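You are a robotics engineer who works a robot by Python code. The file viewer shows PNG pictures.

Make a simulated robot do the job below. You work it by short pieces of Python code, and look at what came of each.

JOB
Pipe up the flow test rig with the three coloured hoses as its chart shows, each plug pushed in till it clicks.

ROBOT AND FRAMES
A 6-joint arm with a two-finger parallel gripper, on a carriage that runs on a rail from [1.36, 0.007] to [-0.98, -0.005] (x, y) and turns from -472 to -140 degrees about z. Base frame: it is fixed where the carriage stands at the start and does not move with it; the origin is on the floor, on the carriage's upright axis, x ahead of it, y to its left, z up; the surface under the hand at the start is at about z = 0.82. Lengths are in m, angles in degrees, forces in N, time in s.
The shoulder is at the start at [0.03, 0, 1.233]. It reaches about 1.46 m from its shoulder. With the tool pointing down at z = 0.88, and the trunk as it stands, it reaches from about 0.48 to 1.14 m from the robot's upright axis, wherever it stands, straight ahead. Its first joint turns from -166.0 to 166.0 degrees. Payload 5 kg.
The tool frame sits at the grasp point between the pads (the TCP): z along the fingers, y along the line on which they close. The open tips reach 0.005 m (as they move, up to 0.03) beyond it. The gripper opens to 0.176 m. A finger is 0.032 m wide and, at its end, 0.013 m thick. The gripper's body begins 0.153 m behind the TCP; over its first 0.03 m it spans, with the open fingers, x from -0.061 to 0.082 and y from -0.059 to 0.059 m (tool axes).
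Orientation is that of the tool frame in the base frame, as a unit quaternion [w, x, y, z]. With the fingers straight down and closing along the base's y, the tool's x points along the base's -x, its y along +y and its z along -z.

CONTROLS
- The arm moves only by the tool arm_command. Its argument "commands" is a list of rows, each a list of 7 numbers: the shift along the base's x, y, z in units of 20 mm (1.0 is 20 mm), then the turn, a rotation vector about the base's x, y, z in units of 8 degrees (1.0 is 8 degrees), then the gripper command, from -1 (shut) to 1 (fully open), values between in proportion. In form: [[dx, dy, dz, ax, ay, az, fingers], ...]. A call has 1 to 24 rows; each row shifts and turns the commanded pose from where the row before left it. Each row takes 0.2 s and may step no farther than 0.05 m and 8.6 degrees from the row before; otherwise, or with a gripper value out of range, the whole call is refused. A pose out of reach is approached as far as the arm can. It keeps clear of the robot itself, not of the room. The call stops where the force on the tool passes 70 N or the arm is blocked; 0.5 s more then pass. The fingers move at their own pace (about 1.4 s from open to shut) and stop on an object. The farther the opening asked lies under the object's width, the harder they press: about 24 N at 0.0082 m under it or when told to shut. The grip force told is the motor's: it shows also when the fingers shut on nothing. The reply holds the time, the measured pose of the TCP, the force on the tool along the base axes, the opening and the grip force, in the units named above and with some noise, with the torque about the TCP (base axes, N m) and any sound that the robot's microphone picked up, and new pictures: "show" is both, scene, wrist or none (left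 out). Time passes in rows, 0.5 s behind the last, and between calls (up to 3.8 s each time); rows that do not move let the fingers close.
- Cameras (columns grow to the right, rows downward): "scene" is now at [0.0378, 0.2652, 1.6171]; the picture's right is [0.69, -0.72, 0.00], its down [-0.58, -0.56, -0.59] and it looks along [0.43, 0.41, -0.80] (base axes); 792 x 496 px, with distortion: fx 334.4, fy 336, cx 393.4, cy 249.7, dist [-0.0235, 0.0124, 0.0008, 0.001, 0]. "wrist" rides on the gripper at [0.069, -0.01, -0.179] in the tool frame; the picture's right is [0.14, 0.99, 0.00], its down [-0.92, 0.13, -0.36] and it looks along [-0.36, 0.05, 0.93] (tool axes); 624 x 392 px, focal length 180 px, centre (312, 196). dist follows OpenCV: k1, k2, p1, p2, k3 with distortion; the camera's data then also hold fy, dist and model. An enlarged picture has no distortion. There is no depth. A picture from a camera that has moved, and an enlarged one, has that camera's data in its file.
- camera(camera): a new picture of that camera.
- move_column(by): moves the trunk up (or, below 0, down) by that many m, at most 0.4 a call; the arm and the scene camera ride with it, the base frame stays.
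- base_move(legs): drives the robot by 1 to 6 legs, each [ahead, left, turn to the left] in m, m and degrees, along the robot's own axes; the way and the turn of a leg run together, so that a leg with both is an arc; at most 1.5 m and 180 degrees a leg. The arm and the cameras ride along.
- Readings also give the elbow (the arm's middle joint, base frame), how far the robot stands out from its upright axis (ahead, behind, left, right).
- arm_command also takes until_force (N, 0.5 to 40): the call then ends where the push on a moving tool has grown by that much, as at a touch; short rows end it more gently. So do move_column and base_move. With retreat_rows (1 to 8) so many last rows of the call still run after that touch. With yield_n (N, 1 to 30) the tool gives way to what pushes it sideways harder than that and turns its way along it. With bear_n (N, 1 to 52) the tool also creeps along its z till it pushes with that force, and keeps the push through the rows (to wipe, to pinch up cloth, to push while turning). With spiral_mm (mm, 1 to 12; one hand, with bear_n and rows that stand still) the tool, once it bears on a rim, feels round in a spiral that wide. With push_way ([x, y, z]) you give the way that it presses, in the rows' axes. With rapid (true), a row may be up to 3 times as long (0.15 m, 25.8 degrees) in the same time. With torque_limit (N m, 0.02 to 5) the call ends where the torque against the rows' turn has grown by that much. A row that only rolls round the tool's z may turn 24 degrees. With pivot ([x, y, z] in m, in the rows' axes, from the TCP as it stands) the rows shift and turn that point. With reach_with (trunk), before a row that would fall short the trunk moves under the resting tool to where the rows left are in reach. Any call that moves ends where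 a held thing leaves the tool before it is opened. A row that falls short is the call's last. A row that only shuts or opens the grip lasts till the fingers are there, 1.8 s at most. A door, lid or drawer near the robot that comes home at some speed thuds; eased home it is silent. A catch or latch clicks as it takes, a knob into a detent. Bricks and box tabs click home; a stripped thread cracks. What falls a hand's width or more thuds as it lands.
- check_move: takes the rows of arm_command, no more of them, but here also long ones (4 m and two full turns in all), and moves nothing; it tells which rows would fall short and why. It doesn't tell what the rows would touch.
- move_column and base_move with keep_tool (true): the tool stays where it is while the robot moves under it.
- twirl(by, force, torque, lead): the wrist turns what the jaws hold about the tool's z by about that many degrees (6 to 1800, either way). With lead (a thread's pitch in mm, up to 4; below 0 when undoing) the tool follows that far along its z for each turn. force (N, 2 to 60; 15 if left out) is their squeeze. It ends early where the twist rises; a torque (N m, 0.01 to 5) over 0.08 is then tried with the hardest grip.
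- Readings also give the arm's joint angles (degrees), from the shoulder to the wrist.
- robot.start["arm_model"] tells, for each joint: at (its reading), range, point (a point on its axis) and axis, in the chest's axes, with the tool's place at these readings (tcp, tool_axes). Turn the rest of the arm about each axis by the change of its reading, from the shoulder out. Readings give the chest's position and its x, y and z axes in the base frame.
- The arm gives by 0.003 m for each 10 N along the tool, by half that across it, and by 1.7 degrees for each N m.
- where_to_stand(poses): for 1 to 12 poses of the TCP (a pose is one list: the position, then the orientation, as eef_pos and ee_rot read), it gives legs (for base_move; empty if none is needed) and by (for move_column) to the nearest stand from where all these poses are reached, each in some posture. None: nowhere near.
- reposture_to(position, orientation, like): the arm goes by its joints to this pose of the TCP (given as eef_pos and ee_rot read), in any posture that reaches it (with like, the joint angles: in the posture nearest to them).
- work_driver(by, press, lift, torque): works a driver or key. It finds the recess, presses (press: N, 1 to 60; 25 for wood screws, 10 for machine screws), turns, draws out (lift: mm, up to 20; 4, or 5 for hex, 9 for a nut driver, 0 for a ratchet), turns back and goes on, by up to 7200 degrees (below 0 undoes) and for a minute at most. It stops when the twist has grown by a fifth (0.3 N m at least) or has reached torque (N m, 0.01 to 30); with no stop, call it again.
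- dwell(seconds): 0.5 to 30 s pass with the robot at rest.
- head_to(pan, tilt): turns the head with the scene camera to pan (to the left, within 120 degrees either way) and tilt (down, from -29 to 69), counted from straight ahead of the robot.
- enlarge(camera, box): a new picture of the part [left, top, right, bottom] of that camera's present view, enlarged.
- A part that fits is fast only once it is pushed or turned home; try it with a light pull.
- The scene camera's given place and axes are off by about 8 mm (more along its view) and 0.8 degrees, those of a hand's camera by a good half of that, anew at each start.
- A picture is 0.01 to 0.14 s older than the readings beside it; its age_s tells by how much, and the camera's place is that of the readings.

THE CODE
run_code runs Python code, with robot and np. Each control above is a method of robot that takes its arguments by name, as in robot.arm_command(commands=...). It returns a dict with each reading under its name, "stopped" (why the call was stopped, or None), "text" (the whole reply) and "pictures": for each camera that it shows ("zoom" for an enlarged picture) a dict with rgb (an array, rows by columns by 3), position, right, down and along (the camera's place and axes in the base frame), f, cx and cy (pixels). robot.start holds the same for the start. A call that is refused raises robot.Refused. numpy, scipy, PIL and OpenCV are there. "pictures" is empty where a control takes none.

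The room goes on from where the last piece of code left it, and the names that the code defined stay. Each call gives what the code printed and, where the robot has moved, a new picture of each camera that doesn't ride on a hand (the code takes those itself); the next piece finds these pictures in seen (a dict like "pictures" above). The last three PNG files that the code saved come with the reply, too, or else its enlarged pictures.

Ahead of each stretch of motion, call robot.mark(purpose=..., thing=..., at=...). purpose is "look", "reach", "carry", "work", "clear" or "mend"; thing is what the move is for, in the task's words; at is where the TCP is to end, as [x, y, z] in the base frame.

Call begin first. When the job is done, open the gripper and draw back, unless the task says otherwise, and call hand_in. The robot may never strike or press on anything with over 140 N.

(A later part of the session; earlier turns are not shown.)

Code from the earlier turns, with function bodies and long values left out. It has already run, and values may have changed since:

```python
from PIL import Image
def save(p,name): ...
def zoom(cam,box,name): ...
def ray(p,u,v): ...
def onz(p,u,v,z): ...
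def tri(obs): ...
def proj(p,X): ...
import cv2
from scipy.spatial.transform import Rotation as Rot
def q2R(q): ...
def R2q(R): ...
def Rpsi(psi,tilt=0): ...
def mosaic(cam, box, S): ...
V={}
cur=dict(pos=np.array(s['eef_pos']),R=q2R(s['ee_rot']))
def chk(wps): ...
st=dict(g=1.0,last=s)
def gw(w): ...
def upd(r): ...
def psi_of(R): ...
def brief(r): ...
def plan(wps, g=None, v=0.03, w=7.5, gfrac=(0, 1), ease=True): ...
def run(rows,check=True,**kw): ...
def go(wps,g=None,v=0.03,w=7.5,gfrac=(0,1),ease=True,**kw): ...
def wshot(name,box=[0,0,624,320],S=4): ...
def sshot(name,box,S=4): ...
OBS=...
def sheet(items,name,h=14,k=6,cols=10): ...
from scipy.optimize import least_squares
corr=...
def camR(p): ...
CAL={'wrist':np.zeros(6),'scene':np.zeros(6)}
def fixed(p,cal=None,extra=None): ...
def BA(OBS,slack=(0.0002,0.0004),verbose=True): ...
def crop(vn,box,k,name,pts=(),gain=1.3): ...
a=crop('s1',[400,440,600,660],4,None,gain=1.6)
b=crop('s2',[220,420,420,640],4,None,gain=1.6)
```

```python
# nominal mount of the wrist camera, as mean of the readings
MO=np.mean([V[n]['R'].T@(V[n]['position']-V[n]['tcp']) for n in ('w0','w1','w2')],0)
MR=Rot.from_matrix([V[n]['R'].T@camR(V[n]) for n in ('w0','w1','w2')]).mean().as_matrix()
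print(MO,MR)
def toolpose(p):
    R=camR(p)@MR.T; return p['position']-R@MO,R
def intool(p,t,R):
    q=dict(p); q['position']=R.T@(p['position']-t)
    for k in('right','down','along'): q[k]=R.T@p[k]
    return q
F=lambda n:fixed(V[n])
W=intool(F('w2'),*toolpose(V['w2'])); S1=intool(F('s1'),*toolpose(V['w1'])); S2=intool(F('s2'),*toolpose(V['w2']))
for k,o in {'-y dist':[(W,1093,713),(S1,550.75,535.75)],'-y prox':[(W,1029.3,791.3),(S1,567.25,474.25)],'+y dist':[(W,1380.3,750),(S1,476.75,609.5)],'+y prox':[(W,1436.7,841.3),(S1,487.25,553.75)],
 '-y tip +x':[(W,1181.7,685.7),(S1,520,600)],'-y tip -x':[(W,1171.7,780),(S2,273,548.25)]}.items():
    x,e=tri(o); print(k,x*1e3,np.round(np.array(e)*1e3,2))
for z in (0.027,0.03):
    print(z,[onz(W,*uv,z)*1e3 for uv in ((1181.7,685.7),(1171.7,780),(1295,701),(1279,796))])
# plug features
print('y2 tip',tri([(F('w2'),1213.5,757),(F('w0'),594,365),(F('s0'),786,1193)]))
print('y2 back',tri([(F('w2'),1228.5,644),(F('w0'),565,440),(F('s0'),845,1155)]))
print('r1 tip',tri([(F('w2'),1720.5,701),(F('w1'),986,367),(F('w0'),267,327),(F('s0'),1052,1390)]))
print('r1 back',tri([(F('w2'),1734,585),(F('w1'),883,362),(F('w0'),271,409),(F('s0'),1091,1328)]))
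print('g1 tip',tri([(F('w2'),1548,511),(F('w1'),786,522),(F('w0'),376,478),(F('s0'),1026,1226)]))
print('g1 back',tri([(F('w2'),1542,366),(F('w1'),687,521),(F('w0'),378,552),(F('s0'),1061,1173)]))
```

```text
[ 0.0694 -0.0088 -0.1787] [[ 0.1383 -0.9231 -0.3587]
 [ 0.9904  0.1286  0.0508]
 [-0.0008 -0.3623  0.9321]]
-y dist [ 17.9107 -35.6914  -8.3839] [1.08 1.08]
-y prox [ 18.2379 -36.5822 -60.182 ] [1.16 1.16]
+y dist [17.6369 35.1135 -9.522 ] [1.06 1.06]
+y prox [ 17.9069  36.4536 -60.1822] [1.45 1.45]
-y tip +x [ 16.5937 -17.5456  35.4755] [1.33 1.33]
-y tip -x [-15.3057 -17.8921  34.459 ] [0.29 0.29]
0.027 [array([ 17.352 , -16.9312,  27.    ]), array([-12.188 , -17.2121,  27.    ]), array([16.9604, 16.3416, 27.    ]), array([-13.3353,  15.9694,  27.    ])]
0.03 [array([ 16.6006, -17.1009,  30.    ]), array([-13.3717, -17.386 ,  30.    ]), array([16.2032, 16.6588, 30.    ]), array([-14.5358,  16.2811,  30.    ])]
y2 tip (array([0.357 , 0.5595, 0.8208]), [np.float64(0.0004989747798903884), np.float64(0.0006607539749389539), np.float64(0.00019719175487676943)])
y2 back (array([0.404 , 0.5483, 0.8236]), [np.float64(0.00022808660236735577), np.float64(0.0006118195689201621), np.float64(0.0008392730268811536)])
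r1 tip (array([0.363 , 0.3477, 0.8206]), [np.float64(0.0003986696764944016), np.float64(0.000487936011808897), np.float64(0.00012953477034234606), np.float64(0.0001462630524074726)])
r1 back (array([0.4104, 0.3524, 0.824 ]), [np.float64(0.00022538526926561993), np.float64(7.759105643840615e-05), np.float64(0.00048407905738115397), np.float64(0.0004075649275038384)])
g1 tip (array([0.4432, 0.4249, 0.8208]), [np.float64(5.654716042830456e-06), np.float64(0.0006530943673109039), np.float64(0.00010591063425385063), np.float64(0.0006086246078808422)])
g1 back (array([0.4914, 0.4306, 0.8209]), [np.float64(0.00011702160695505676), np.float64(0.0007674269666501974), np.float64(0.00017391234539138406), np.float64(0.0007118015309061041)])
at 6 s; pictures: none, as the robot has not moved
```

```python
from scipy import ndimage as ndi
def colmap(rgb,col):
    a=rgb.astype(float); R,G,B=a[...,0],a[...,1],a[...,2]
    if col=='r': return (R-np.maximum(G,B))/(R+15)-0.0, 0.33
    if col=='g': return (G-np.maximum(R,B))/(G+15), 0.12
    if col=='y': return (np.minimum(R,G*1.25)-B)/(R+15), 0.35
SH=dict(r=0.0075,L=0.025,cf=0.001,cb=0.003,rb=0.0043,Lb=0.007,rp=0.003,Lp=0.016)
def axis(yaw,pit): return np.array([np.cos(pit)*np.cos(yaw),np.cos(pit)*np.sin(yaw),np.sin(pit)])
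def rc(sx,rho,a,b,r,ca,cb):
    # rounded cylinder from a to b along the axis; corner radii ca, cb
    c=np.where(sx>(a+b)/2,cb,ca); dx=np.abs(sx-(a+b)/2)-((b-a)/2-c); dy=rho-(r-c)
    return np.minimum(np.maximum(dx,dy),0)+np.hypot(np.maximum(dx,0),np.maximum(dy,0))-c
def sdf_rays(o,D,c,ax,sh,parts='body'):
    t0=D@(c-ax*0.008-o); ts=t0[:,None]+np.linspace(-0.03,0.03,241)[None]
    Pq=o+D[:,None,:]*ts[...,None]-c; sx=Pq@ax; rho=np.sqrt(np.maximum((Pq*Pq).sum(-1)-sx*sx,0))
    d=np.minimum(rc(sx,rho,-sh['L'],0,sh['r'],sh['cb'],sh['cf']),rc(sx,rho,-sh['L']-sh['Lb'],-0.01,sh['rb'],0.0002,0.0002))
    if parts=='all': d=np.minimum(d,rc(sx,rho,-0.005,sh['Lp'],sh['rp'],0.0005,0.0018))
    return d.min(1),sx[np.arange(len(D)),d.argmin(1)],rho[np.arange(len(D)),d.argmin(1)]
def rays(p,uv):
    D=p['along'][None]+np.outer((uv[:,0]-p['cx'])/p['f'],p['right'])+np.outer((uv[:,1]-p['cy'])/p['f'],p['down'])
    return D/np.linalg.norm(D,axis=1)[:,None]
def edgepts(p,col,c,ax,thr=None):
    u=proj(p,c-ax*0.01); h=int(0.035*p['f']/((c-p['position'])@p['along'])*1.3)
    l,t=max(int(u[0])-h,0),max(int(u[1])-h,0); im=p['rgb'][t:int(u[1])+h,l:int(u[0])+h]
    m,th=colmap(cv2.GaussianBlur(im,(0,0),0.7),col); th=th if thr is None else thr
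    k=3; m=cv2.resize(m.astype(np.float32),None,fx=k,fy=k,interpolation=cv2.INTER_LINEAR)
    b=ndi.binary_fill_holes(m>th).astype(np.uint8)
    cs,_=cv2.findContours(b,cv2.RETR_EXTERNAL,cv2.CHAIN_APPROX_NONE)
    pts=np.vstack([q[:,0,:] for q in cs if len(q)>30]).astype(float)
    pts=(pts+0.5)/k-0.5+[l,t]
    return pts[::max(1,int(p['f']/((c-p['position'])@p['along'])*0.0005*k))]
def fitplug(views,col,c,yaw,pit=0,shape=False,prior=None,gates=(0.004,0.002,0.001,0.0006),show=None,masks=None):
    x=np.r_[c,np.radians(yaw),np.radians(pit)]; keys=['r','L','cf','cb','rb']; sh=dict(SH)
    E=[edgepts(p,col,x[:3],axis(*x[3:5])) for p in views]
    if masks: E=[e if m is None else e[m(e)] for e,m in zip(E,masks)]
    if shape: x=np.r_[x,[sh[k] for k in keys]]
    x=np.r_[x,np.zeros(len(views))]
    for gate in gates:
        sel=[]
        for p,e in zip(views,E):
            D=rays(p,e); d,sx,rho=sdf_rays(p['position'],D,x[:3],axis(*x[3:5]),sh)
            ok=(np.abs(d)<gate)&(sx>-sh['L']-sh['Lb']+0.0015)
            # leave out where the brass pin covers the outline
            ax=axis(*x[3:5]); a=proj(p,x[:3]); b=proj(p,x[:3]+ax*0.016); n=(b-a)/np.linalg.norm(b-a); sc=p['f']/((x[:3]-p['position'])@p['along'])
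            ok&=~((np.abs((e-a)@[n[1],-n[0]])<sc*0.0045)&((e-a)@n>-sc*0.008))
            sel.append((D[ok],e[ok]))
        def res(x):
            if shape: sh.update(zip(keys,x[5:10]))
            bias=x[-len(views):]
            r=[(sdf_rays(p['position'],D,x[:3],axis(*x[3:5]),sh)[0]-b)/0.00015 for p,(D,_),b in zip(views,sel,bias)]
            r.append(bias/0.00005)
            if prior: r.append(prior(x))
            return np.concatenate(r)
        o=least_squares(res,x,loss='soft_l1',x_scale=np.r_[[0.001]*3,[0.05]*2,[0.001]*(len(x)-5)],diff_step=None,max_nfev=25); x=o.x
    rr=res(x)
    print('c',x[:3],'yaw %.1f pit %.1f'%tuple(np.degrees(x[3:5])),'n',[len(a) for a,_ in sel],'rms mm %.3f'%(np.sqrt(np.mean(rr**2))*0.15),'bias',x[-len(views):]*1e3,{k:round(sh[k]*1e3,2) for k in keys} if shape else '')
    if show: overlay(views,x[:3],axis(*x[3:5]),sh,show,[e for _,e in sel])
    return x[:3],np.degrees(x[3]),np.degrees(x[4]),sh
def overlay(views,c,ax,sh,name,E=None,extra=(),N=520,half=0.036):
    tiles=[]
    for i,p in enumerate(views):
        u=proj(p,c-ax*0.004); h=half*p['f']/((c-p['position'])@p['along']); k=N/(2*h)
        M=np.array([[k,0,N/2-k*u[0]],[0,k,N/2-k*u[1]]]); im=cv2.warpAffine(p['rgb'],M,(N,N),flags=cv2.INTER_CUBIC)
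        im=np.clip(im*1.25,0,255).astype(np.uint8)
        T=lambda q:tuple(int(round(z)) for z in M@np.r_[q,1])
        e1=np.cross(ax,[0,0,1]);e1/=np.linalg.norm(e1);e2=np.cross(ax,e1)
        for sx,r_ in ((-sh['cf'],sh['r']),(-sh['L']+sh['cb'],sh['r']),(sh['Lp']-0.0018,sh['rp']),(0,sh['rp']),(-sh['L']-sh['Lb'],sh['rb'])):
            for a in np.linspace(0,2*np.pi,int(r_*6000),endpoint=False): cv2.circle(im,T(proj(p,c+ax*sx+r_*(e1*np.cos(a)+e2*np.sin(a)))),0,(255,255,255),2)
        cv2.drawMarker(im,T(proj(p,c+ax*sh['Lp'])),(255,0,255),cv2.MARKER_CROSS,9,1)
        for q in extra: cv2.drawMarker(im,T(proj(p,q)),(0,255,0),cv2.MARKER_CROSS,9,1)
        if E is not None:
            for q in E[i]: cv2.circle(im,T(q),1,(0,255,255),-1)
        tiles.append(im)
    Image.fromarray(np.hstack(tiles)).save(name)
vs=[F(n) for n in ('s0','w0','w1','w2')]
o1=fitplug(vs,'r',[0.378,0.349,0.822],185,shape=True,show='a.png')
o2=fitplug(vs,'g',[0.458,0.4267,0.821],187,shape=True,show='b.png')
o3=fitplug([vs[0],vs[1],vs[3]],'y',[0.372,0.556,0.822],167,shape=True,show='c.png')
```

```text
c [0.3764 0.3487 0.8208] yaw 185.5 pit -3.6 n [143, 182, 156, 185] rms mm 0.225 bias [-0.1858  0.0252  0.0204  0.0074] {'r': np.float64(7.37), 'L': np.float64(28.17), 'cf': np.float64(3.16), 'cb': np.float64(4.26), 'rb': np.float64(4.35)}
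c [0.4577 0.4267 0.8214] yaw 187.3 pit 0.6 n [129, 152, 140, 166] rms mm 0.257 bias [-0.2511  0.0258 -0.0246  0.0746] {'r': np.float64(7.26), 'L': np.float64(28.01), 'cf': np.float64(-669.48), 'cb': np.float64(5.84), 'rb': np.float64(4.26)}
c [0.3702 0.5561 0.8215] yaw 167.5 pit 1.7 n [135, 174, 175] rms mm 0.203 bias [-0.0604  0.0208  0.0209] {'r': np.float64(7.43), 'L': np.float64(28.91), 'cf': np.float64(3.13), 'cb': np.float64(5.49), 'rb': np.float64(4.49)}
at 6 s; pictures: c.png
```

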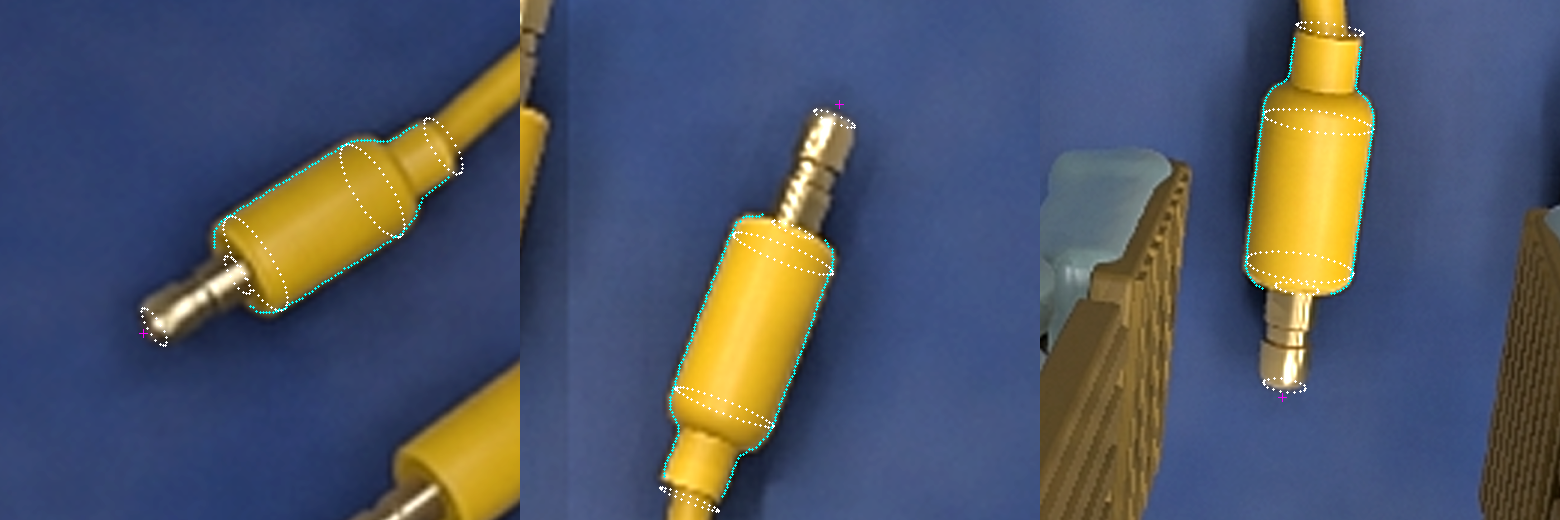

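```python
SH.update(r=0.0073,L=0.0275,cf=0.0015,cb=0.0045,rb=0.0043,Lb=0.007,rp=0.0032,Lp=0.015)
o3=fitplug([vs[0],vs[1],vs[3]],'y',[0.371,0.556,0.8215],167,show='c.png')
LOG=[]
def upd(r):
    st['last']=r
    p=robot.camera(camera='wrist')['pictures']['wrist']
    t,R=toolpose(p); cur['pos']=t;cur['R']=R
    LOG.append((np.array(r['eef_pos']),q2R(r['ee_rot']),t,R))
def brief(r):
    R=cur['R']
    print('t',r['time'],'pos',cur['pos'],'(read',r['eef_pos'],') psi %.2f'%psi_of(R),'z',R[:,2],'F',r['force'],'T',r['ft_torque'],'w',r['width'],r['grasp_force'],'stop',r['stopped'])
    extra=[l for l in r['text'].split('\n') if not l.startswith(('time','eef_pos','ee_rot','force:','ft_torque','width','grasp_force','elbow','trunk','robot x','stands','chest','head pan','joints allow'))]
    print('   ',extra)
upd(st['last']); brief(st['last'])
c,yaw=o3[0],o3[1]
BACK=0.020
tgt=c-axis(np.radians(yaw),0)*BACK; print(tgt,yaw)
robot.mark(purpose='reach',thing='yellow hose, first plug',at=[float(tgt[0]),float(tgt[1]),0.8505])
r=go([([tgt[0],tgt[1],0.862],Rpsi(yaw))],v=0.02)
r=go([([tgt[0],tgt[1],0.8503],Rpsi(yaw))],v=0.004,until_force=4)
wshot('w3',[234,130,390,228]); 
```

```text
c [0.3709 0.5559 0.8215] yaw 167.6 pit 1.8 n [133, 163, 173] rms mm 0.205 bias [0.053  0.133  0.1522] 
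t 6.2 pos [0.3869 0.5481 0.9299] (read [0.3874, 0.5486, 0.9308] ) psi 168.17 z [-0.0004 -0.0079 -1.    ] F [0.2, -0.1, 0.6] T [0.0, -0.01, 0.01] w 0.0336 0.0 stop None
    ['joint angles: [-57.0, 41.1, 0.0, 119.8, -0.8, 19.5, -110.4]']
[0.3905 0.5516 0.8215] 167.58920822474298
t 7.6 pos [0.3909 0.5521 0.861 ] (read [0.3916, 0.5525, 0.8618] ) psi 167.61 z [-0.004   0.0013 -1.    ] F [0.1, 0.8, -0.2] T [-0.04, 0.01, 0.0] w 0.0336 0.1 stop None
    ['joint angles: [-56.7, 47.1, 0.0, 119.5, 0.9, 13.5, -111.9]']
t 8.8 pos [0.3898 0.5524 0.8517] (read [0.3904, 0.5502, 0.8506] ) psi 167.54 z [-0.0023  0.0035 -1.    ] F [-0.7, -0.4, 0.2] T [0.03, 0.0, -0.03] w 0.0336 0.1 stop None
    ['joint angles: [-56.7, 48.0, 0.0, 119.6, 1.0, 12.3, -111.9]']
at 9 s; pictures: scene, c.png, w3.png
```

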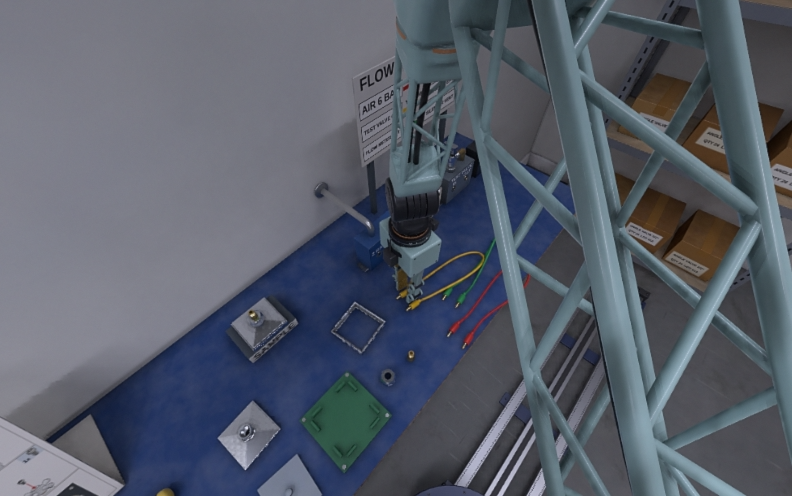

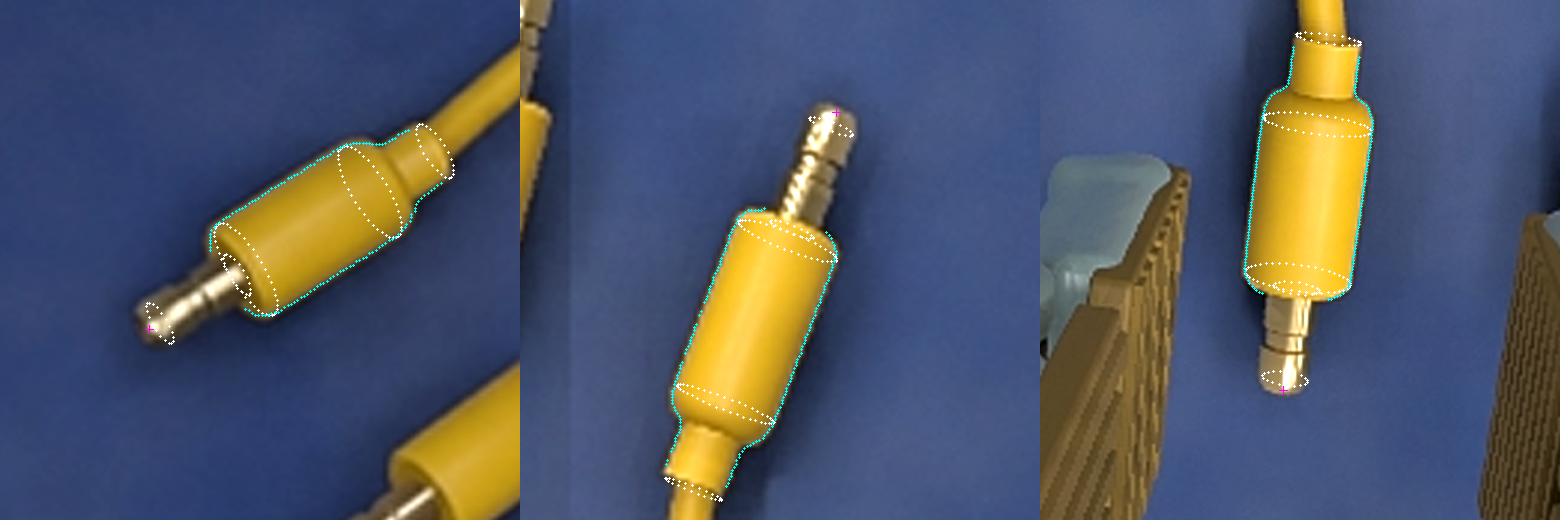

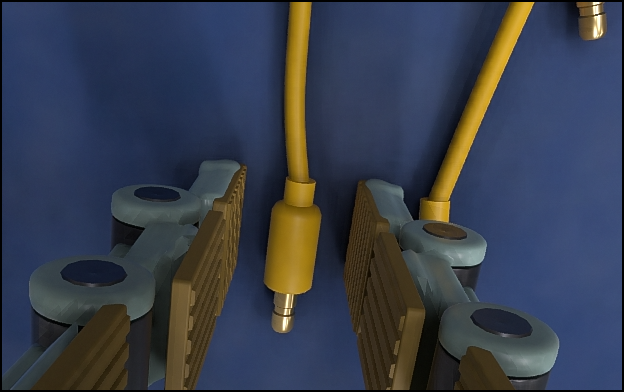

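```python
SH['Lp']=0.016
for i in range(4):
    p=robot.camera(camera='wrist')['pictures']['wrist']; print(p['position'],p['along'])
sshot('s3',[345,245,477,328],6)
W3=intool(F('w3'),*toolpose(V['w3']))
o=fitplug([F('w3'),F('s0'),F('w0')],'y',[0.371,0.556,0.8215],167,show='c.png')
t,R=toolpose(V['w3']); print(R.T@(o[0]-t))
```

```text
[0.4598 0.5454 1.0303] [-0.3634  0.0311 -0.9311]
[0.4598 0.5454 1.0303] [-0.3634  0.0311 -0.9311]
[0.4598 0.5454 1.0303] [-0.3634  0.0311 -0.9311]
[0.4598 0.5454 1.0303] [-0.3634  0.0311 -0.9311]
c [0.3696 0.5575 0.8188] yaw 167.4 pit 1.2 n [158, 96, 16] rms mm 0.164 bias [ 0.2681  0.0959 -0.057 ] 
[-0.0207 -0.0006  0.0331]
at 9 s; pictures: s3.png, c.png
```

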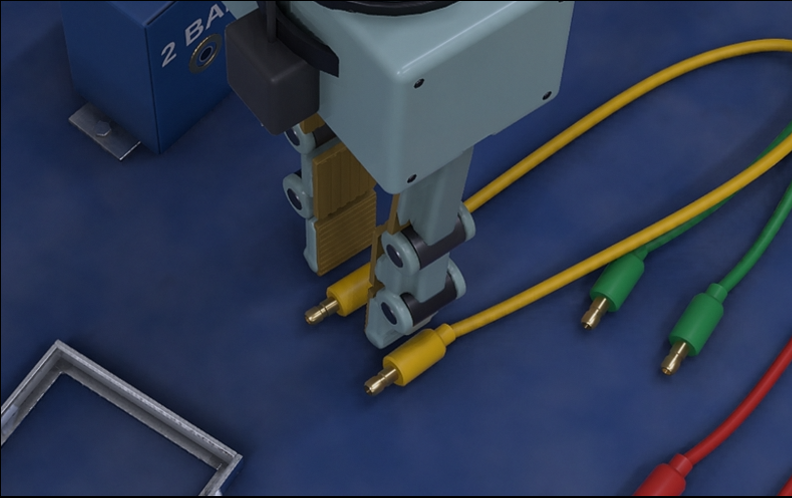

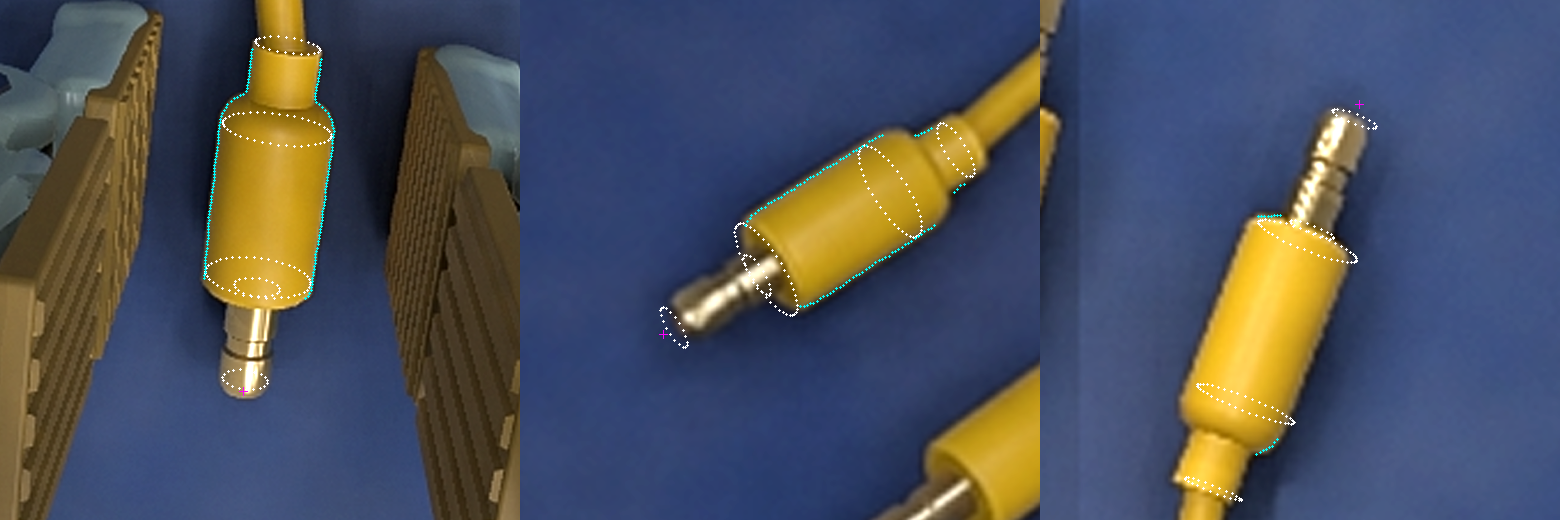

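```python
g=st['g']
r=run([[0,0,-0.05,0,0,0,g]]*6,until_force=3)
```

```text
t 10.2 pos [0.3909 0.5522 0.8495] (read [0.3914, 0.5512, 0.8486] ) psi 167.56 z [ 0.0001  0.0053 -1.    ] F [0.2, -0.5, 0.9] T [0.0, -0.02, -0.01] w 0.0336 0.1 stop stopped in row 4: the force on the tool changed by as much as was asked; the commanded pose now lies on the row's line, as far along as the tool got
    ['joint angles: [-56.6, 48.2, 0.0, 119.6, 0.9, 12.1, -111.9]', "stopped in row 4: the force on the tool changed by as much as was asked; the commanded pose now lies on the row's line, as far along as the tool got"]
at 10 s; pictures: scene
```

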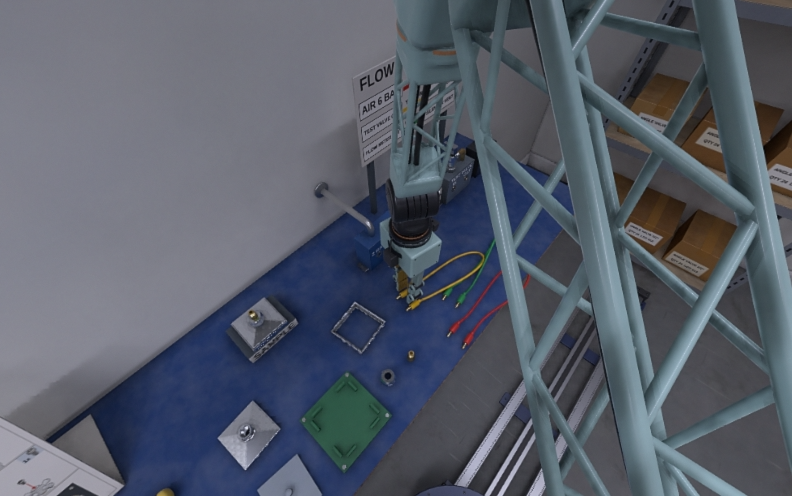

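```python
ZT=0.849
r=run([[0,0,0.03,0,0,0,g-0.08],[0,0,0,0,0,0,-1],[0,0,0,0,0,0,-1]])
wshot('w4',[260,150,364,215],6); sshot('s4',[345,245,477,328],6)
```

```text
t 11.3 pos [0.3907 0.5512 0.8489] (read [0.3914, 0.5511, 0.8486] ) psi 167.64 z [ 0.0052  0.0114 -0.9999] F [-0.2, -0.1, -0.7] T [-0.01, -0.03, 0.01] w 0.015 23.8 stop None
    ['mean force: [-0.09, 0.37, 0.24]', 'joint angles: [-56.7, 48.1, 0.0, 120.0, 0.4, 11.3, -111.3]']
at 11 s; pictures: scene, w4.png, s4.png
```

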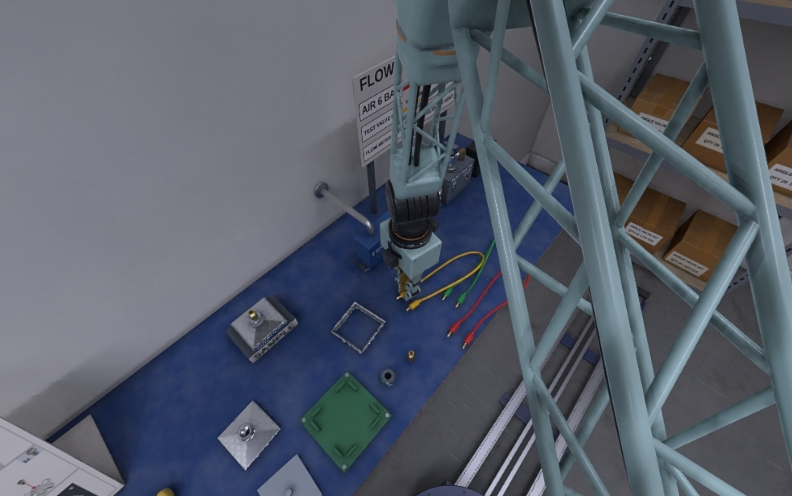

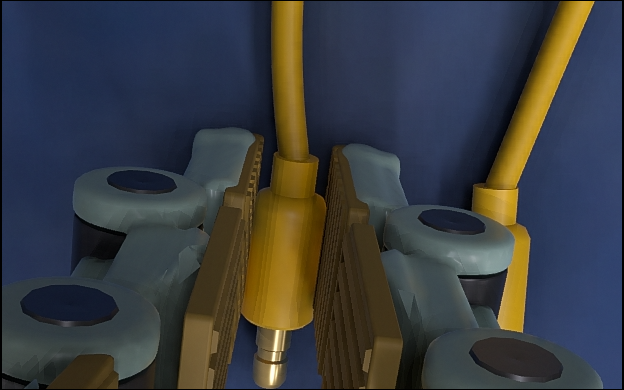

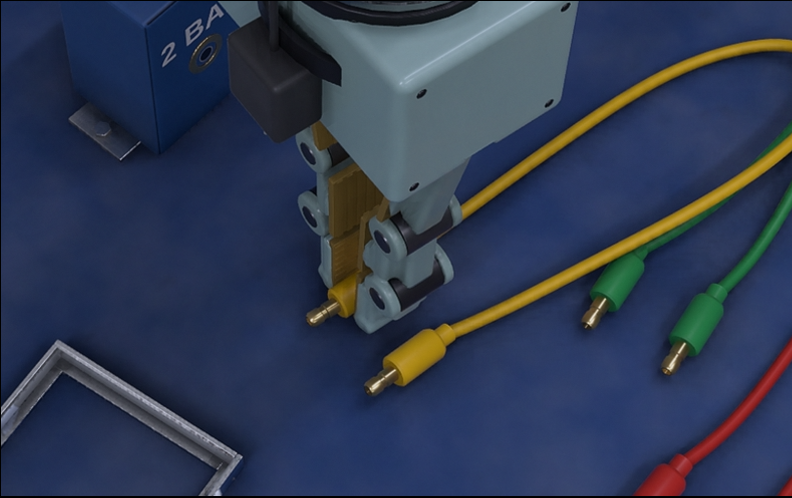

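```python
robot.mark(purpose='carry',thing='yellow hose plug to TEST VALVE OUT',at=[0.835,0.65,0.891])
r=go([([0.40,0.556,0.90],Rpsi(163)),([0.50,0.578,0.945],Rpsi(133)),([0.62,0.59,0.945],Rpsi(108))],v=0.025,w=6)
wshot('w5',[0,0,624,320],3); sshot('s5',[345,130,560,360],4)
```

```text
t 14.5 pos [0.6186 0.5893 0.9451] (read [0.619, 0.5876, 0.9461] ) psi 107.89 z [-0.0056 -0.0042 -1.    ] F [-0.4, 0.7, 0.1] T [0.06, -0.02, -0.03] w 0.015 23.8 stop None
    ['joint angles: [-44.9, 48.7, 0.0, 94.5, 0.1, 37.3, -63.1]']
at 14 s; pictures: scene, w5.png, s5.png
```

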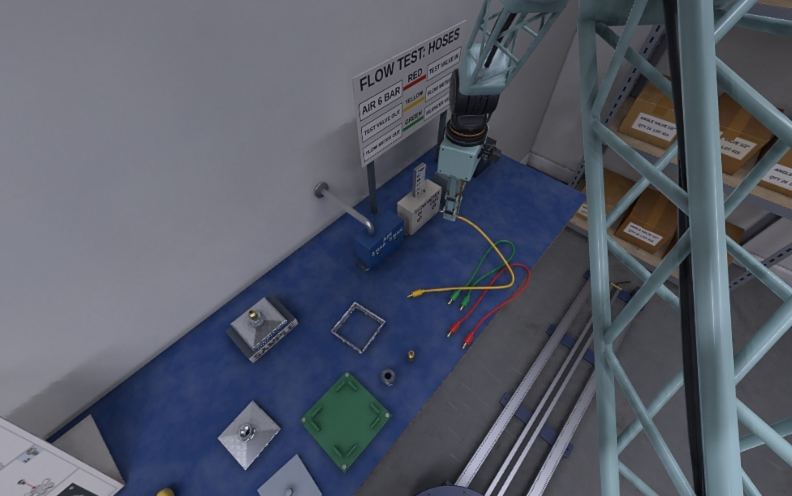

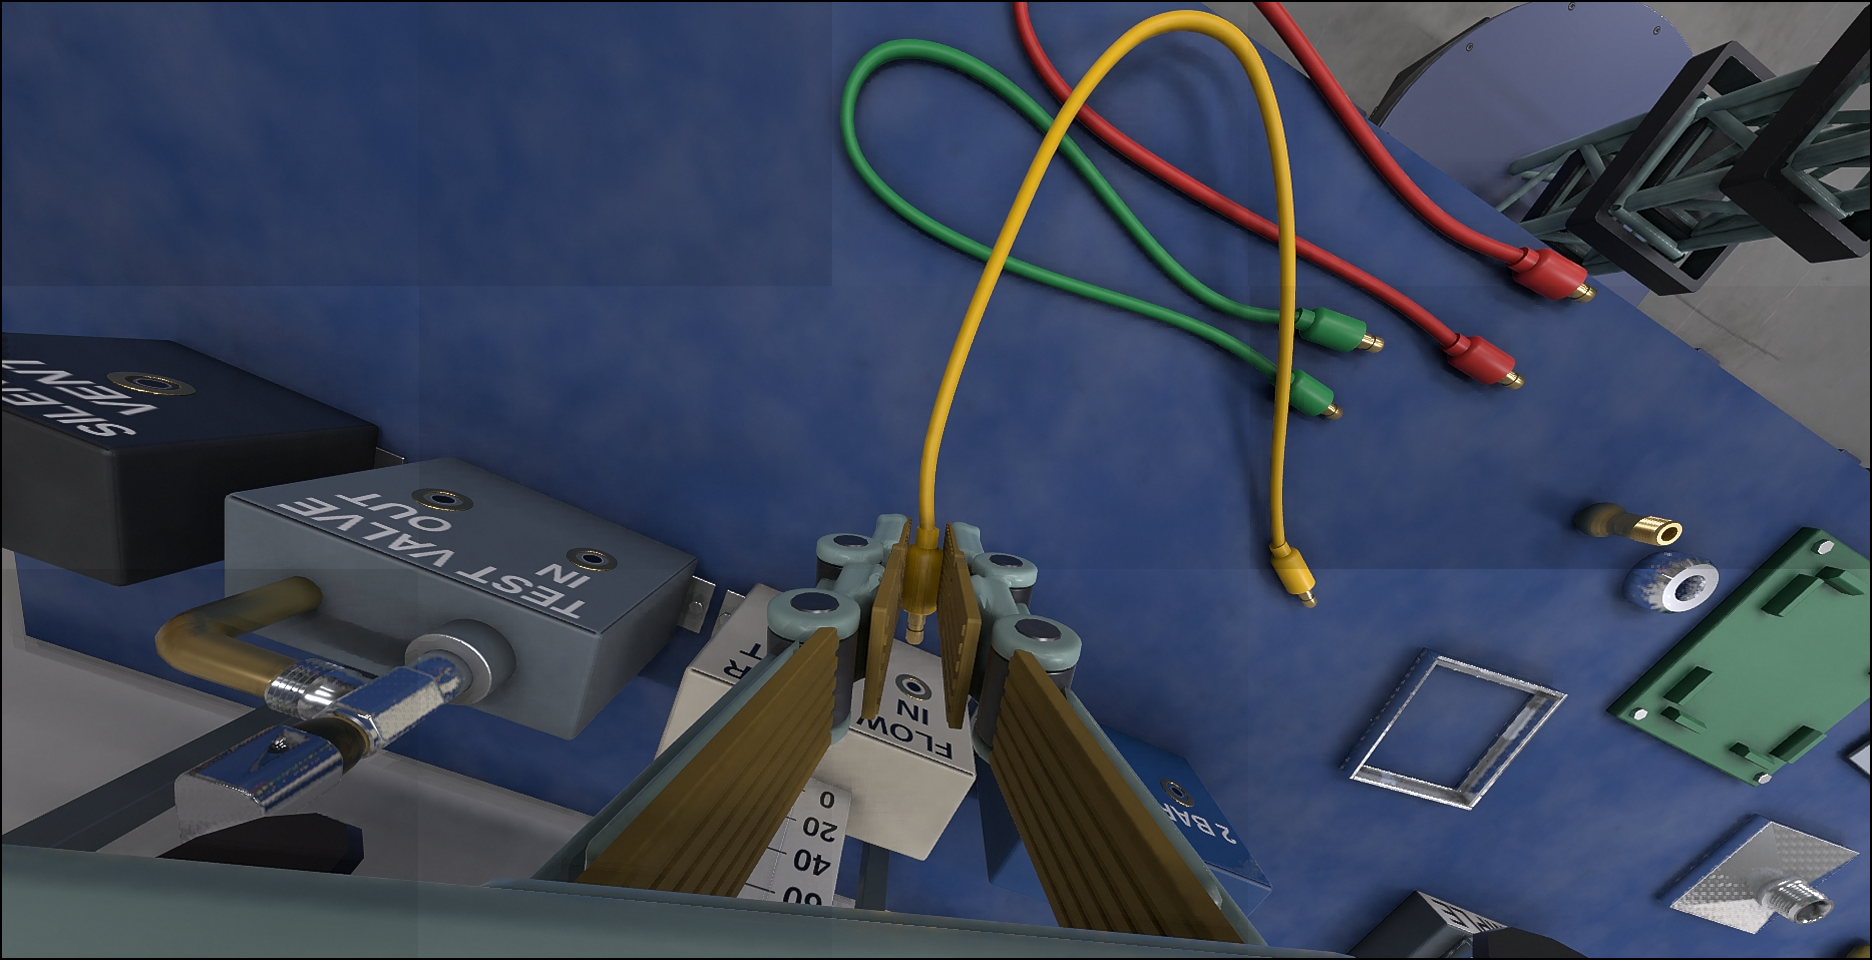

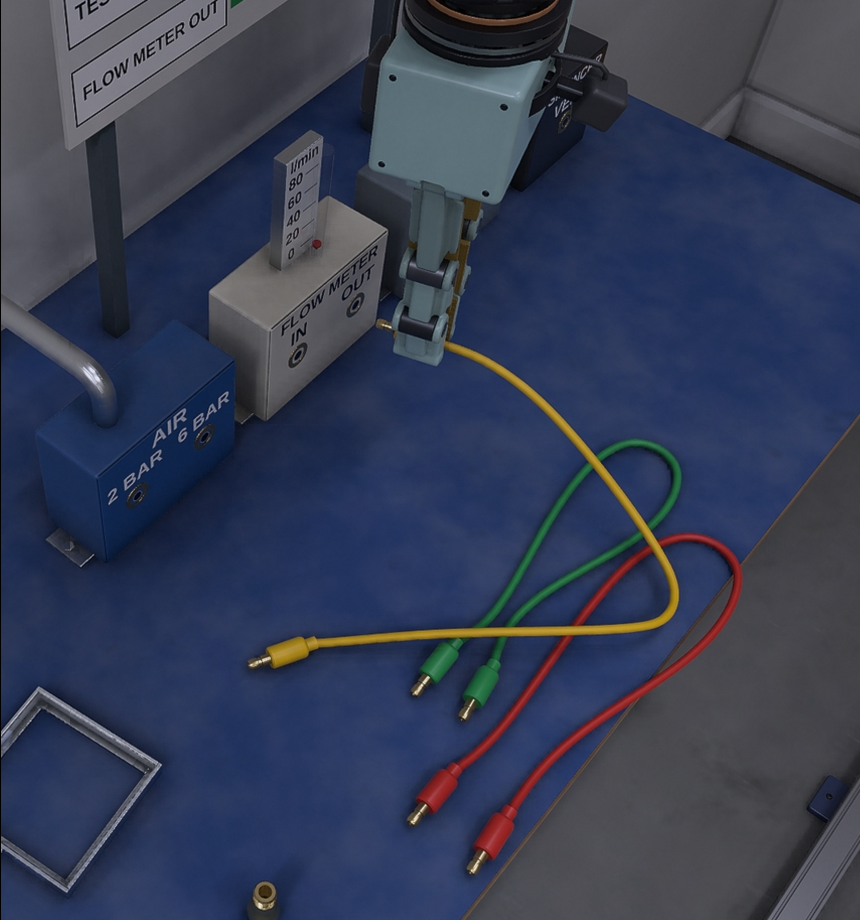

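```python
def holefit(vn,uv,h=None,X=None):
    # centre of the dark socket hole
    p=V[vn]; u,v=uv; h=h or 14
    l,t=int(u)-h,int(v)-h; g=p['rgb'][t:t+2*h+1,l:l+2*h+1].astype(np.float32); g=cv2.GaussianBlur(g[...,:2].mean(-1),(0,0),0.6)
    k=4; G=cv2.resize(g,None,fx=k,fy=k,interpolation=cv2.INTER_CUBIC)
    cu,cv_=int((u-l+.5)*k),int((v-t+.5)*k); lo=G[cv_-4:cv_+5,cu-4:cu+5].min()
    best=None
    for th in np.linspace(lo+4,lo+40,13):
        lab,n=ndi.label(G<th); sub=G[cv_-4:cv_+5,cu-4:cu+5]; iy,ix=np.unravel_index(sub.argmin(),sub.shape); m=lab==lab[cv_-4+iy,cu-4+ix]
        if m[0].any() or m[-1].any() or m[:,0].any() or m[:,-1].any(): break
        if best is not None and m.sum()>1.5*best[1] and th>lo+12: break
        best=(ndi.center_of_mass(ndi.binary_fill_holes(m)),m.sum())
    if best is None: return uv
    return ((best[0][1]+.5)/k-.5+l,(best[0][0]+.5)/k-.5+t)
new={'sil':(152,383),'vout':(443,499),'vin':(591,559),'fin':(913,687),'2bar':(1176,791)}
for k,uv in new.items(): OBS[k]['w5']=holefit('w5',uv,22); print(k,OBS[k]['w5'])
OBS['nip']['w5']=(1668,532); OBS['bolt']['w5']=(1640,714)
sheet([(k,'w5',o['w5']) for k,o in OBS.items() if 'w5' in o],'sheet.png',h=24,k=4,cols=7)
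X=BA(OBS,slack=(0.0005,0.002))
```

```text
sil (np.float64(152.42910858400586), np.float64(383.48119955979456))
vout (np.float64(442.79346758349703), np.float64(498.8597740667976))
vin (np.float64(592.0447620429484), np.float64(558.4043093441671))
fin (np.float64(913.3282617342879), np.float64(686.492939538584))
2bar (np.float64(1176.4617816091954), np.float64(791.3155172413793))
rms 0.41494229917882874 []
wrist [2.4266 1.0669 1.6376] [-0.0852  0.3904  0.0074] sd [0.8802 1.6115 3.8474] [0.1106 0.15   0.2326]
scene [ 3.3856 -1.335  -5.4611] [ 0.197  -0.0678  1.1787] sd [4.2607 4.8504 3.7802] [0.3022 0.2793 0.2988]
2bar [0.4097 0.6721 0.8638] [1.  1.  4.4]
6bar [0.4802 0.673  0.8637] [1.  1.2 4.5]
fin [0.5852 0.6738 0.8642] [1.  1.1 4.4]
fout [0.6565 0.675  0.8632] [1.5 1.6 4.8]
vin [0.7606 0.6751 0.865 ] [1.6 1.8 4.7]
vout [0.8297 0.6754 0.8665] [2.6 2.4 5.3]
sil [0.9419 0.6732 0.8727] [6.8 3.8 7.3]
nip [0.2611 0.4245 0.851 ] [1.  1.1 4.3]
bolt [0.1279 0.5078 0.8236] [1.4 1.6 4.4]
fr1 [0.2718 0.632  0.8256] [1.2 1.4 4.6]
fr2 [0.2865 0.533  0.8245] [0.9 1.1 4.4]
fr3 [0.1872 0.5178 0.8248] [1.2 1.4 4.4]
fr4 [0.1719 0.6175 0.8247] [1.4 1.6 4.4]
c1 [0.5128 0.8178 1.0435] [1.5 2.7 4.9]
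c2 [0.5124 0.8175 1.0874] [1.5 3.  4.9]
c3 [0.5126 0.8176 1.1041] [1.5 3.1 4.9]
c4 [0.5127 0.8177 1.1477] [1.5 3.4 4.8]
c5 [0.5128 0.8179 1.1643] [1.5 3.6 4.8]
samp [0.0613 0.7531 0.9123] [1.9 2.1 4.4]
ring [0.1904 0.434  0.8307] [1.2 1.4 4.4]
at 14 s; pictures: sheet.png
```

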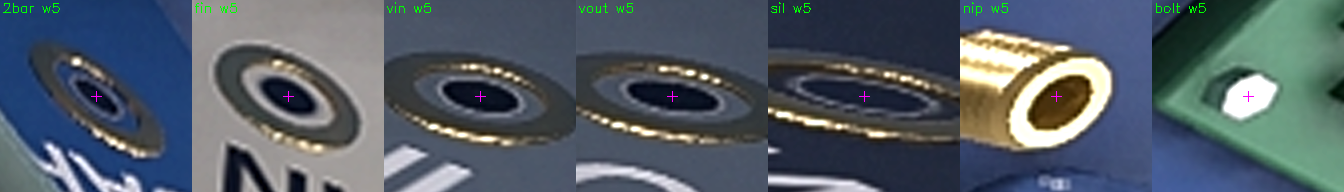

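```python
for a,Ra,t,R in LOG: print((R.T@(a-t))*1e3,Rot.from_matrix(R.T@Ra).as_rotvec(degrees=True))
PORTS=['2bar','6bar','fin','fout','vin','vout','sil']
def BA(OBS,slack=(0.0002,0.0004),verbose=True,line=0.0003,only=None):
    keys=list(OBS); views=sorted({v for o in OBS.values() for v in o})
    X0=[tri([(fixed(V[vn]),*uv) for vn,uv in OBS[k].items()])[0] for k in keys]
    x0=np.r_[CAL['wrist'],CAL['scene'],np.zeros(6*len(views)),np.ravel(X0)]
    ip=[keys.index(k) for k in PORTS]
    def res(x,det=False):
        cal={'wrist':x[:6],'scene':x[6:12]}; ex=x[12:12+6*len(views)].reshape(-1,6); X=x[12+6*len(views):].reshape(-1,3)
        C={vn:fixed(V[vn],cal,ex[i]) for i,vn in enumerate(views)}
        r=[];d={}
        for k,Xk in zip(keys,X):
            for vn,uv in OBS[k].items():
                e=proj(C[vn],Xk)-np.array(uv); r+=list(e/0.6); d[k,vn]=e
        r+=list(x[:3]/0.004)+list(x[3:6]/np.radians(0.45))+list(x[6:9]/0.008)+list(x[9:12]/np.radians(0.8))
        r+=list((ex[:,:3]/slack[0]).ravel())+list((ex[:,3:]/slack[1]).ravel())
        Pp=X[ip]; r+=list((Pp[:,2]-Pp[:,2].mean())/line); r+=list((Pp[:,1]-np.polyval(np.polyfit(Pp[:,0],Pp[:,1],1),Pp[:,0]))/line)
        return (d,dict(zip(keys,X)),dict(zip(views,ex))) if det else np.array(r)
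    o=least_squares(res,x0,x_scale=0.001)
    d,X,ex=res(o.x,True)
    cov=np.linalg.inv(o.jac.T@o.jac); sd=np.sqrt(np.diag(cov))
    CAL['wrist']=o.x[:6];CAL['scene']=o.x[6:12]; EX.clear(); EX.update(ex)
    if verbose:
        print('cost',o.cost,'logdet',0.5*np.linalg.slogdet(o.jac.T@o.jac)[1]+3*len(views)*np.log(slack[0]*slack[1]),'rms',np.sqrt(np.mean([e@e for e in d.values()])),[(k,np.round(e,1)) for k,e in d.items() if np.linalg.norm(e)>1.8])
        for n,i in (('wrist',0),('scene',6)): print(n,o.x[i:i+3]*1e3,np.degrees(o.x[i+3:i+6]),'sd',sd[i:i+3]*1e3,np.degrees(sd[i+3:i+6]))
        for k in PORTS: print(k,X[k])
        for vn,e in ex.items(): print(vn,np.round(e[:3]*1e3,2),np.round(np.degrees(e[3:]),3))
    return X
EX={}
for sl in ((0.0001,0.0002),(0.0005,0.001),(0.0007,0.003)): X=BA(OBS,slack=sl)
```

```text
[ 0.3716 -0.5554 -0.8572] [-0.1218 -0.0095 -0.0151]
[ 0.5597 -0.497  -0.7589] [ 0.0676 -0.0013  0.0136]
[1.1149 2.0329 1.1309] [ 0.0474  0.0335 -0.0557]
[0.7347 0.8885 0.8821] [-0.0809 -0.0772 -0.0413]
[ 0.7163 -0.0387  0.2788] [-0.1211 -0.1015 -0.0669]
[ 1.7071  0.1771 -1.0352] [-0.0346 -0.1133 -0.0902]
cost 55.294152299711996 logdet 592.413477615946 rms 0.6398377726659329 []
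wrist [2.4238 0.7842 1.9861] [-0.0922  0.3429  0.1687] sd [0.3293 1.3362 3.3589] [0.0406 0.0464 0.0721]
scene [ 6.3014  1.086  -4.8524] [ 0.3524 -0.2332  1.4839] sd [3.1274 3.8629 2.95  ] [0.2119 0.1884 0.1506]
2bar [0.4104 0.6721 0.8639]
6bar [0.4808 0.6726 0.864 ]
fin [0.5856 0.6734 0.864 ]
fout [0.6564 0.6739 0.8639]
vin [0.7611 0.6747 0.864 ]
vout [0.8314 0.6755 0.8641]
sil [0.9514 0.6764 0.8641]
s0 [ 0.  0. -0.] [ 0. -0.  0.]
w0 [ 0.16 -0.05 -0.02] [ 0.007  0.021 -0.002]
w1 [-0.2  -0.08  0.12] [ 0.007 -0.027 -0.003]
w2 [ 0.07  0.24 -0.05] [-0.02   0.007 -0.005]
w5 [-0.03 -0.12 -0.05] [ 0.006 -0.002  0.01 ]
cost 23.656689782069048 logdet 599.860507884198 rms 0.44315600771359986 []
wrist [2.2424 0.6994 1.5477] [-0.1446  0.4124  0.0303] sd [0.6158 1.3965 3.3856] [0.0657 0.0968 0.1839]
scene [ 4.6459 -1.8142 -4.7609] [ 0.1863 -0.1358  1.2394] sd [3.5248 4.0362 3.2512] [0.2311 0.2218 0.2252]
2bar [0.4099 0.6721 0.8641]
6bar [0.4802 0.6728 0.8642]
fin [0.5853 0.6738 0.8641]
fout [0.6561 0.6745 0.8641]
vin [0.7611 0.6756 0.8641]
vout [0.8316 0.6764 0.8642]
sil [0.9517 0.6775 0.8642]
s0 [ 0.02 -0.01 -0.02] [ 0.001 -0.001  0.006]
w0 [ 0.29 -0.15  0.16] [ 0.021  0.038 -0.02 ]
w1 [-0.11 -0.21  0.3 ] [ 0.015 -0.072  0.   ]
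w2 [ 0.19  0.47 -0.16] [-0.033  0.033 -0.044]
w5 [-0.34 -0.1  -0.28] [-0.006  0.007  0.065]
cost 19.461286419275638 logdet 606.869248816865 rms 0.42219334452738055 []
wrist [2.1291 0.6385 1.5001] [-0.1583  0.45   -0.047 ] sd [0.8234 1.4504 3.4008] [0.1166 0.1445 0.2479]
scene [ 4.9498 -2.4448 -4.3519] [ 0.138  -0.1438  1.1018] sd [3.8795 4.1926 3.5176] [0.2838 0.2873 0.3037]
2bar [0.4096 0.6717 0.8644]
6bar [0.4799 0.6726 0.8645]
fin [0.585  0.6738 0.8644]
fout [0.6557 0.6745 0.8643]
vin [0.7608 0.6757 0.8644]
vout [0.8311 0.6766 0.8645]
sil [0.951  0.6779 0.8644]
s0 [ 0.04 -0.02 -0.03] [ 0.006 -0.007  0.051]
w0 [ 0.16 -0.06  0.33] [ 0.041  0.043 -0.024]
w1 [ 0.27 -0.23  0.21] [ 0.028 -0.115  0.008]
w2 [ 0.04  0.32 -0.19] [-0.075  0.103 -0.071]
w5 [-0.4  -0.01 -0.3 ] [-0.017  0.034  0.08 ]
at 14 s; pictures: none, as the robot has not moved
```

```python
X=BA(OBS,slack=(0.0004,0.001),verbose=False); PORT={k:X[k].copy() for k in PORTS}; print(PORT)
def F(n): return fixed(V[n])
def ony(p,u,v,y):
    o,d=ray(p,u,v); return o+d*(y-o[1])/d[1]
print('column top',[ony(F('s0'),u,v,y) for (u,v,y) in ((891,651,0.712),(903,658,0.70),(854,676,0.712))])
print('valve top',tri([(F('s2'),493,22),(F('w0'),760,1095),(F('w5'),240,790)]))
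print('silencer top',tri([(F('s0'),1137,530),(F('w0'),653,1225)]))
t,R=toolpose(V['w4'])
o=fitplug([F('w4')],'y',[0.371,0.556,0.8215],167,prior=lambda x:np.array([(x[2]-0.8215)/0.001,x[4]/0.02]),show='c.png',gates=(0.002,0.001,0.0005))
print(R.T@(o[0]-t))
x,e=tri([(F('w4'),268,380),(F('s4'),308.5,319.5)]); print(x,e,R.T@(x-t))
t,R=toolpose(V['w5'])
x,e=tri([(F('w5'),914.5,639),(F('s5'),377,323)]); print(x,e,R.T@(x-t))
```

```text
{'2bar': array([0.4098, 0.6721, 0.864 ]), '6bar': array([0.4802, 0.6729, 0.8641]), 'fin': array([0.5853, 0.6739, 0.864 ]), 'fout': array([0.6561, 0.6746, 0.864 ]), 'vin': array([0.7611, 0.6756, 0.864 ]), 'vout': array([0.8316, 0.6765, 0.8641]), 'sil': array([0.9517, 0.6776, 0.8641])}
column top [array([0.6332, 0.712 , 1.0252]), array([0.6314, 0.7   , 1.0267]), array([0.5942, 0.712 , 1.0277])]
valve top (array([0.7833, 0.7215, 0.9939]), [np.float64(0.0053489868612395935), np.float64(0.0054364670641683915), np.float64(0.0033122689174086236)])
silencer top (array([0.9364, 0.7002, 0.9719]), [np.float64(0.0006425839591333332), np.float64(0.0006425839591335344)])
c [0.3712 0.5556 0.8233] yaw 168.2 pit 0.3 n [48] rms mm 0.157 bias [0.0821] 
[-0.0201  0.0002  0.0255]
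[0.3558 0.5585 0.8206] [np.float64(0.00015353301988388468), np.float64(0.0001535330198837889)] [-0.0357  0.0007  0.0281]
[0.6073 0.6217 0.9186] [np.float64(1.9178264586112163e-05), np.float64(1.9178264585914815e-05)] [-0.0344  0.0006  0.0264]
at 14 s; pictures: c.png
```

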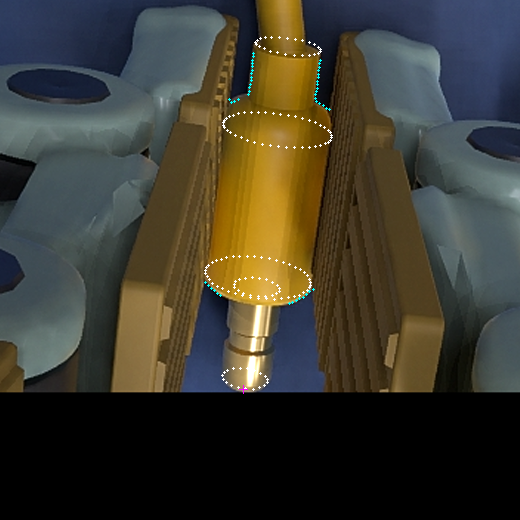

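```python
PSI=90.35
TIP=np.array([-0.0360,0.0005,0.0273])
def pre(port,gap,tip=None,R=None):
    R=Rpsi(PSI) if R is None else R
    return PORT[port]-axis(np.radians(PSI),0)*gap-R@(TIP if tip is None else tip)
q=pre('vout',0.012); print(q)
r=go([([0.76,0.605,0.92],Rpsi(95)),(q,Rpsi(PSI))],v=0.022,w=6)
wshot('w6',[260,165,364,230],6); sshot('s6',[400,140,532,223],6); sshot('s6b',[380,140,560,360],4)
```

```text
[0.8324 0.6285 0.8914]
t 17.3 pos [0.8312 0.6291 0.893 ] (read [0.8303, 0.6286, 0.8936] ) psi 90.24 z [ 0.0023  0.0044 -1.    ] F [-0.2, 0.2, -1.5] T [0.04, -0.04, 0.01] w 0.015 23.5 stop None
    ['joint angles: [-38.1, 65.3, 0.0, 60.4, 0.2, 54.1, -52.3]']
at 17 s; pictures: scene, w6.png, s6.png, s6b.png
```

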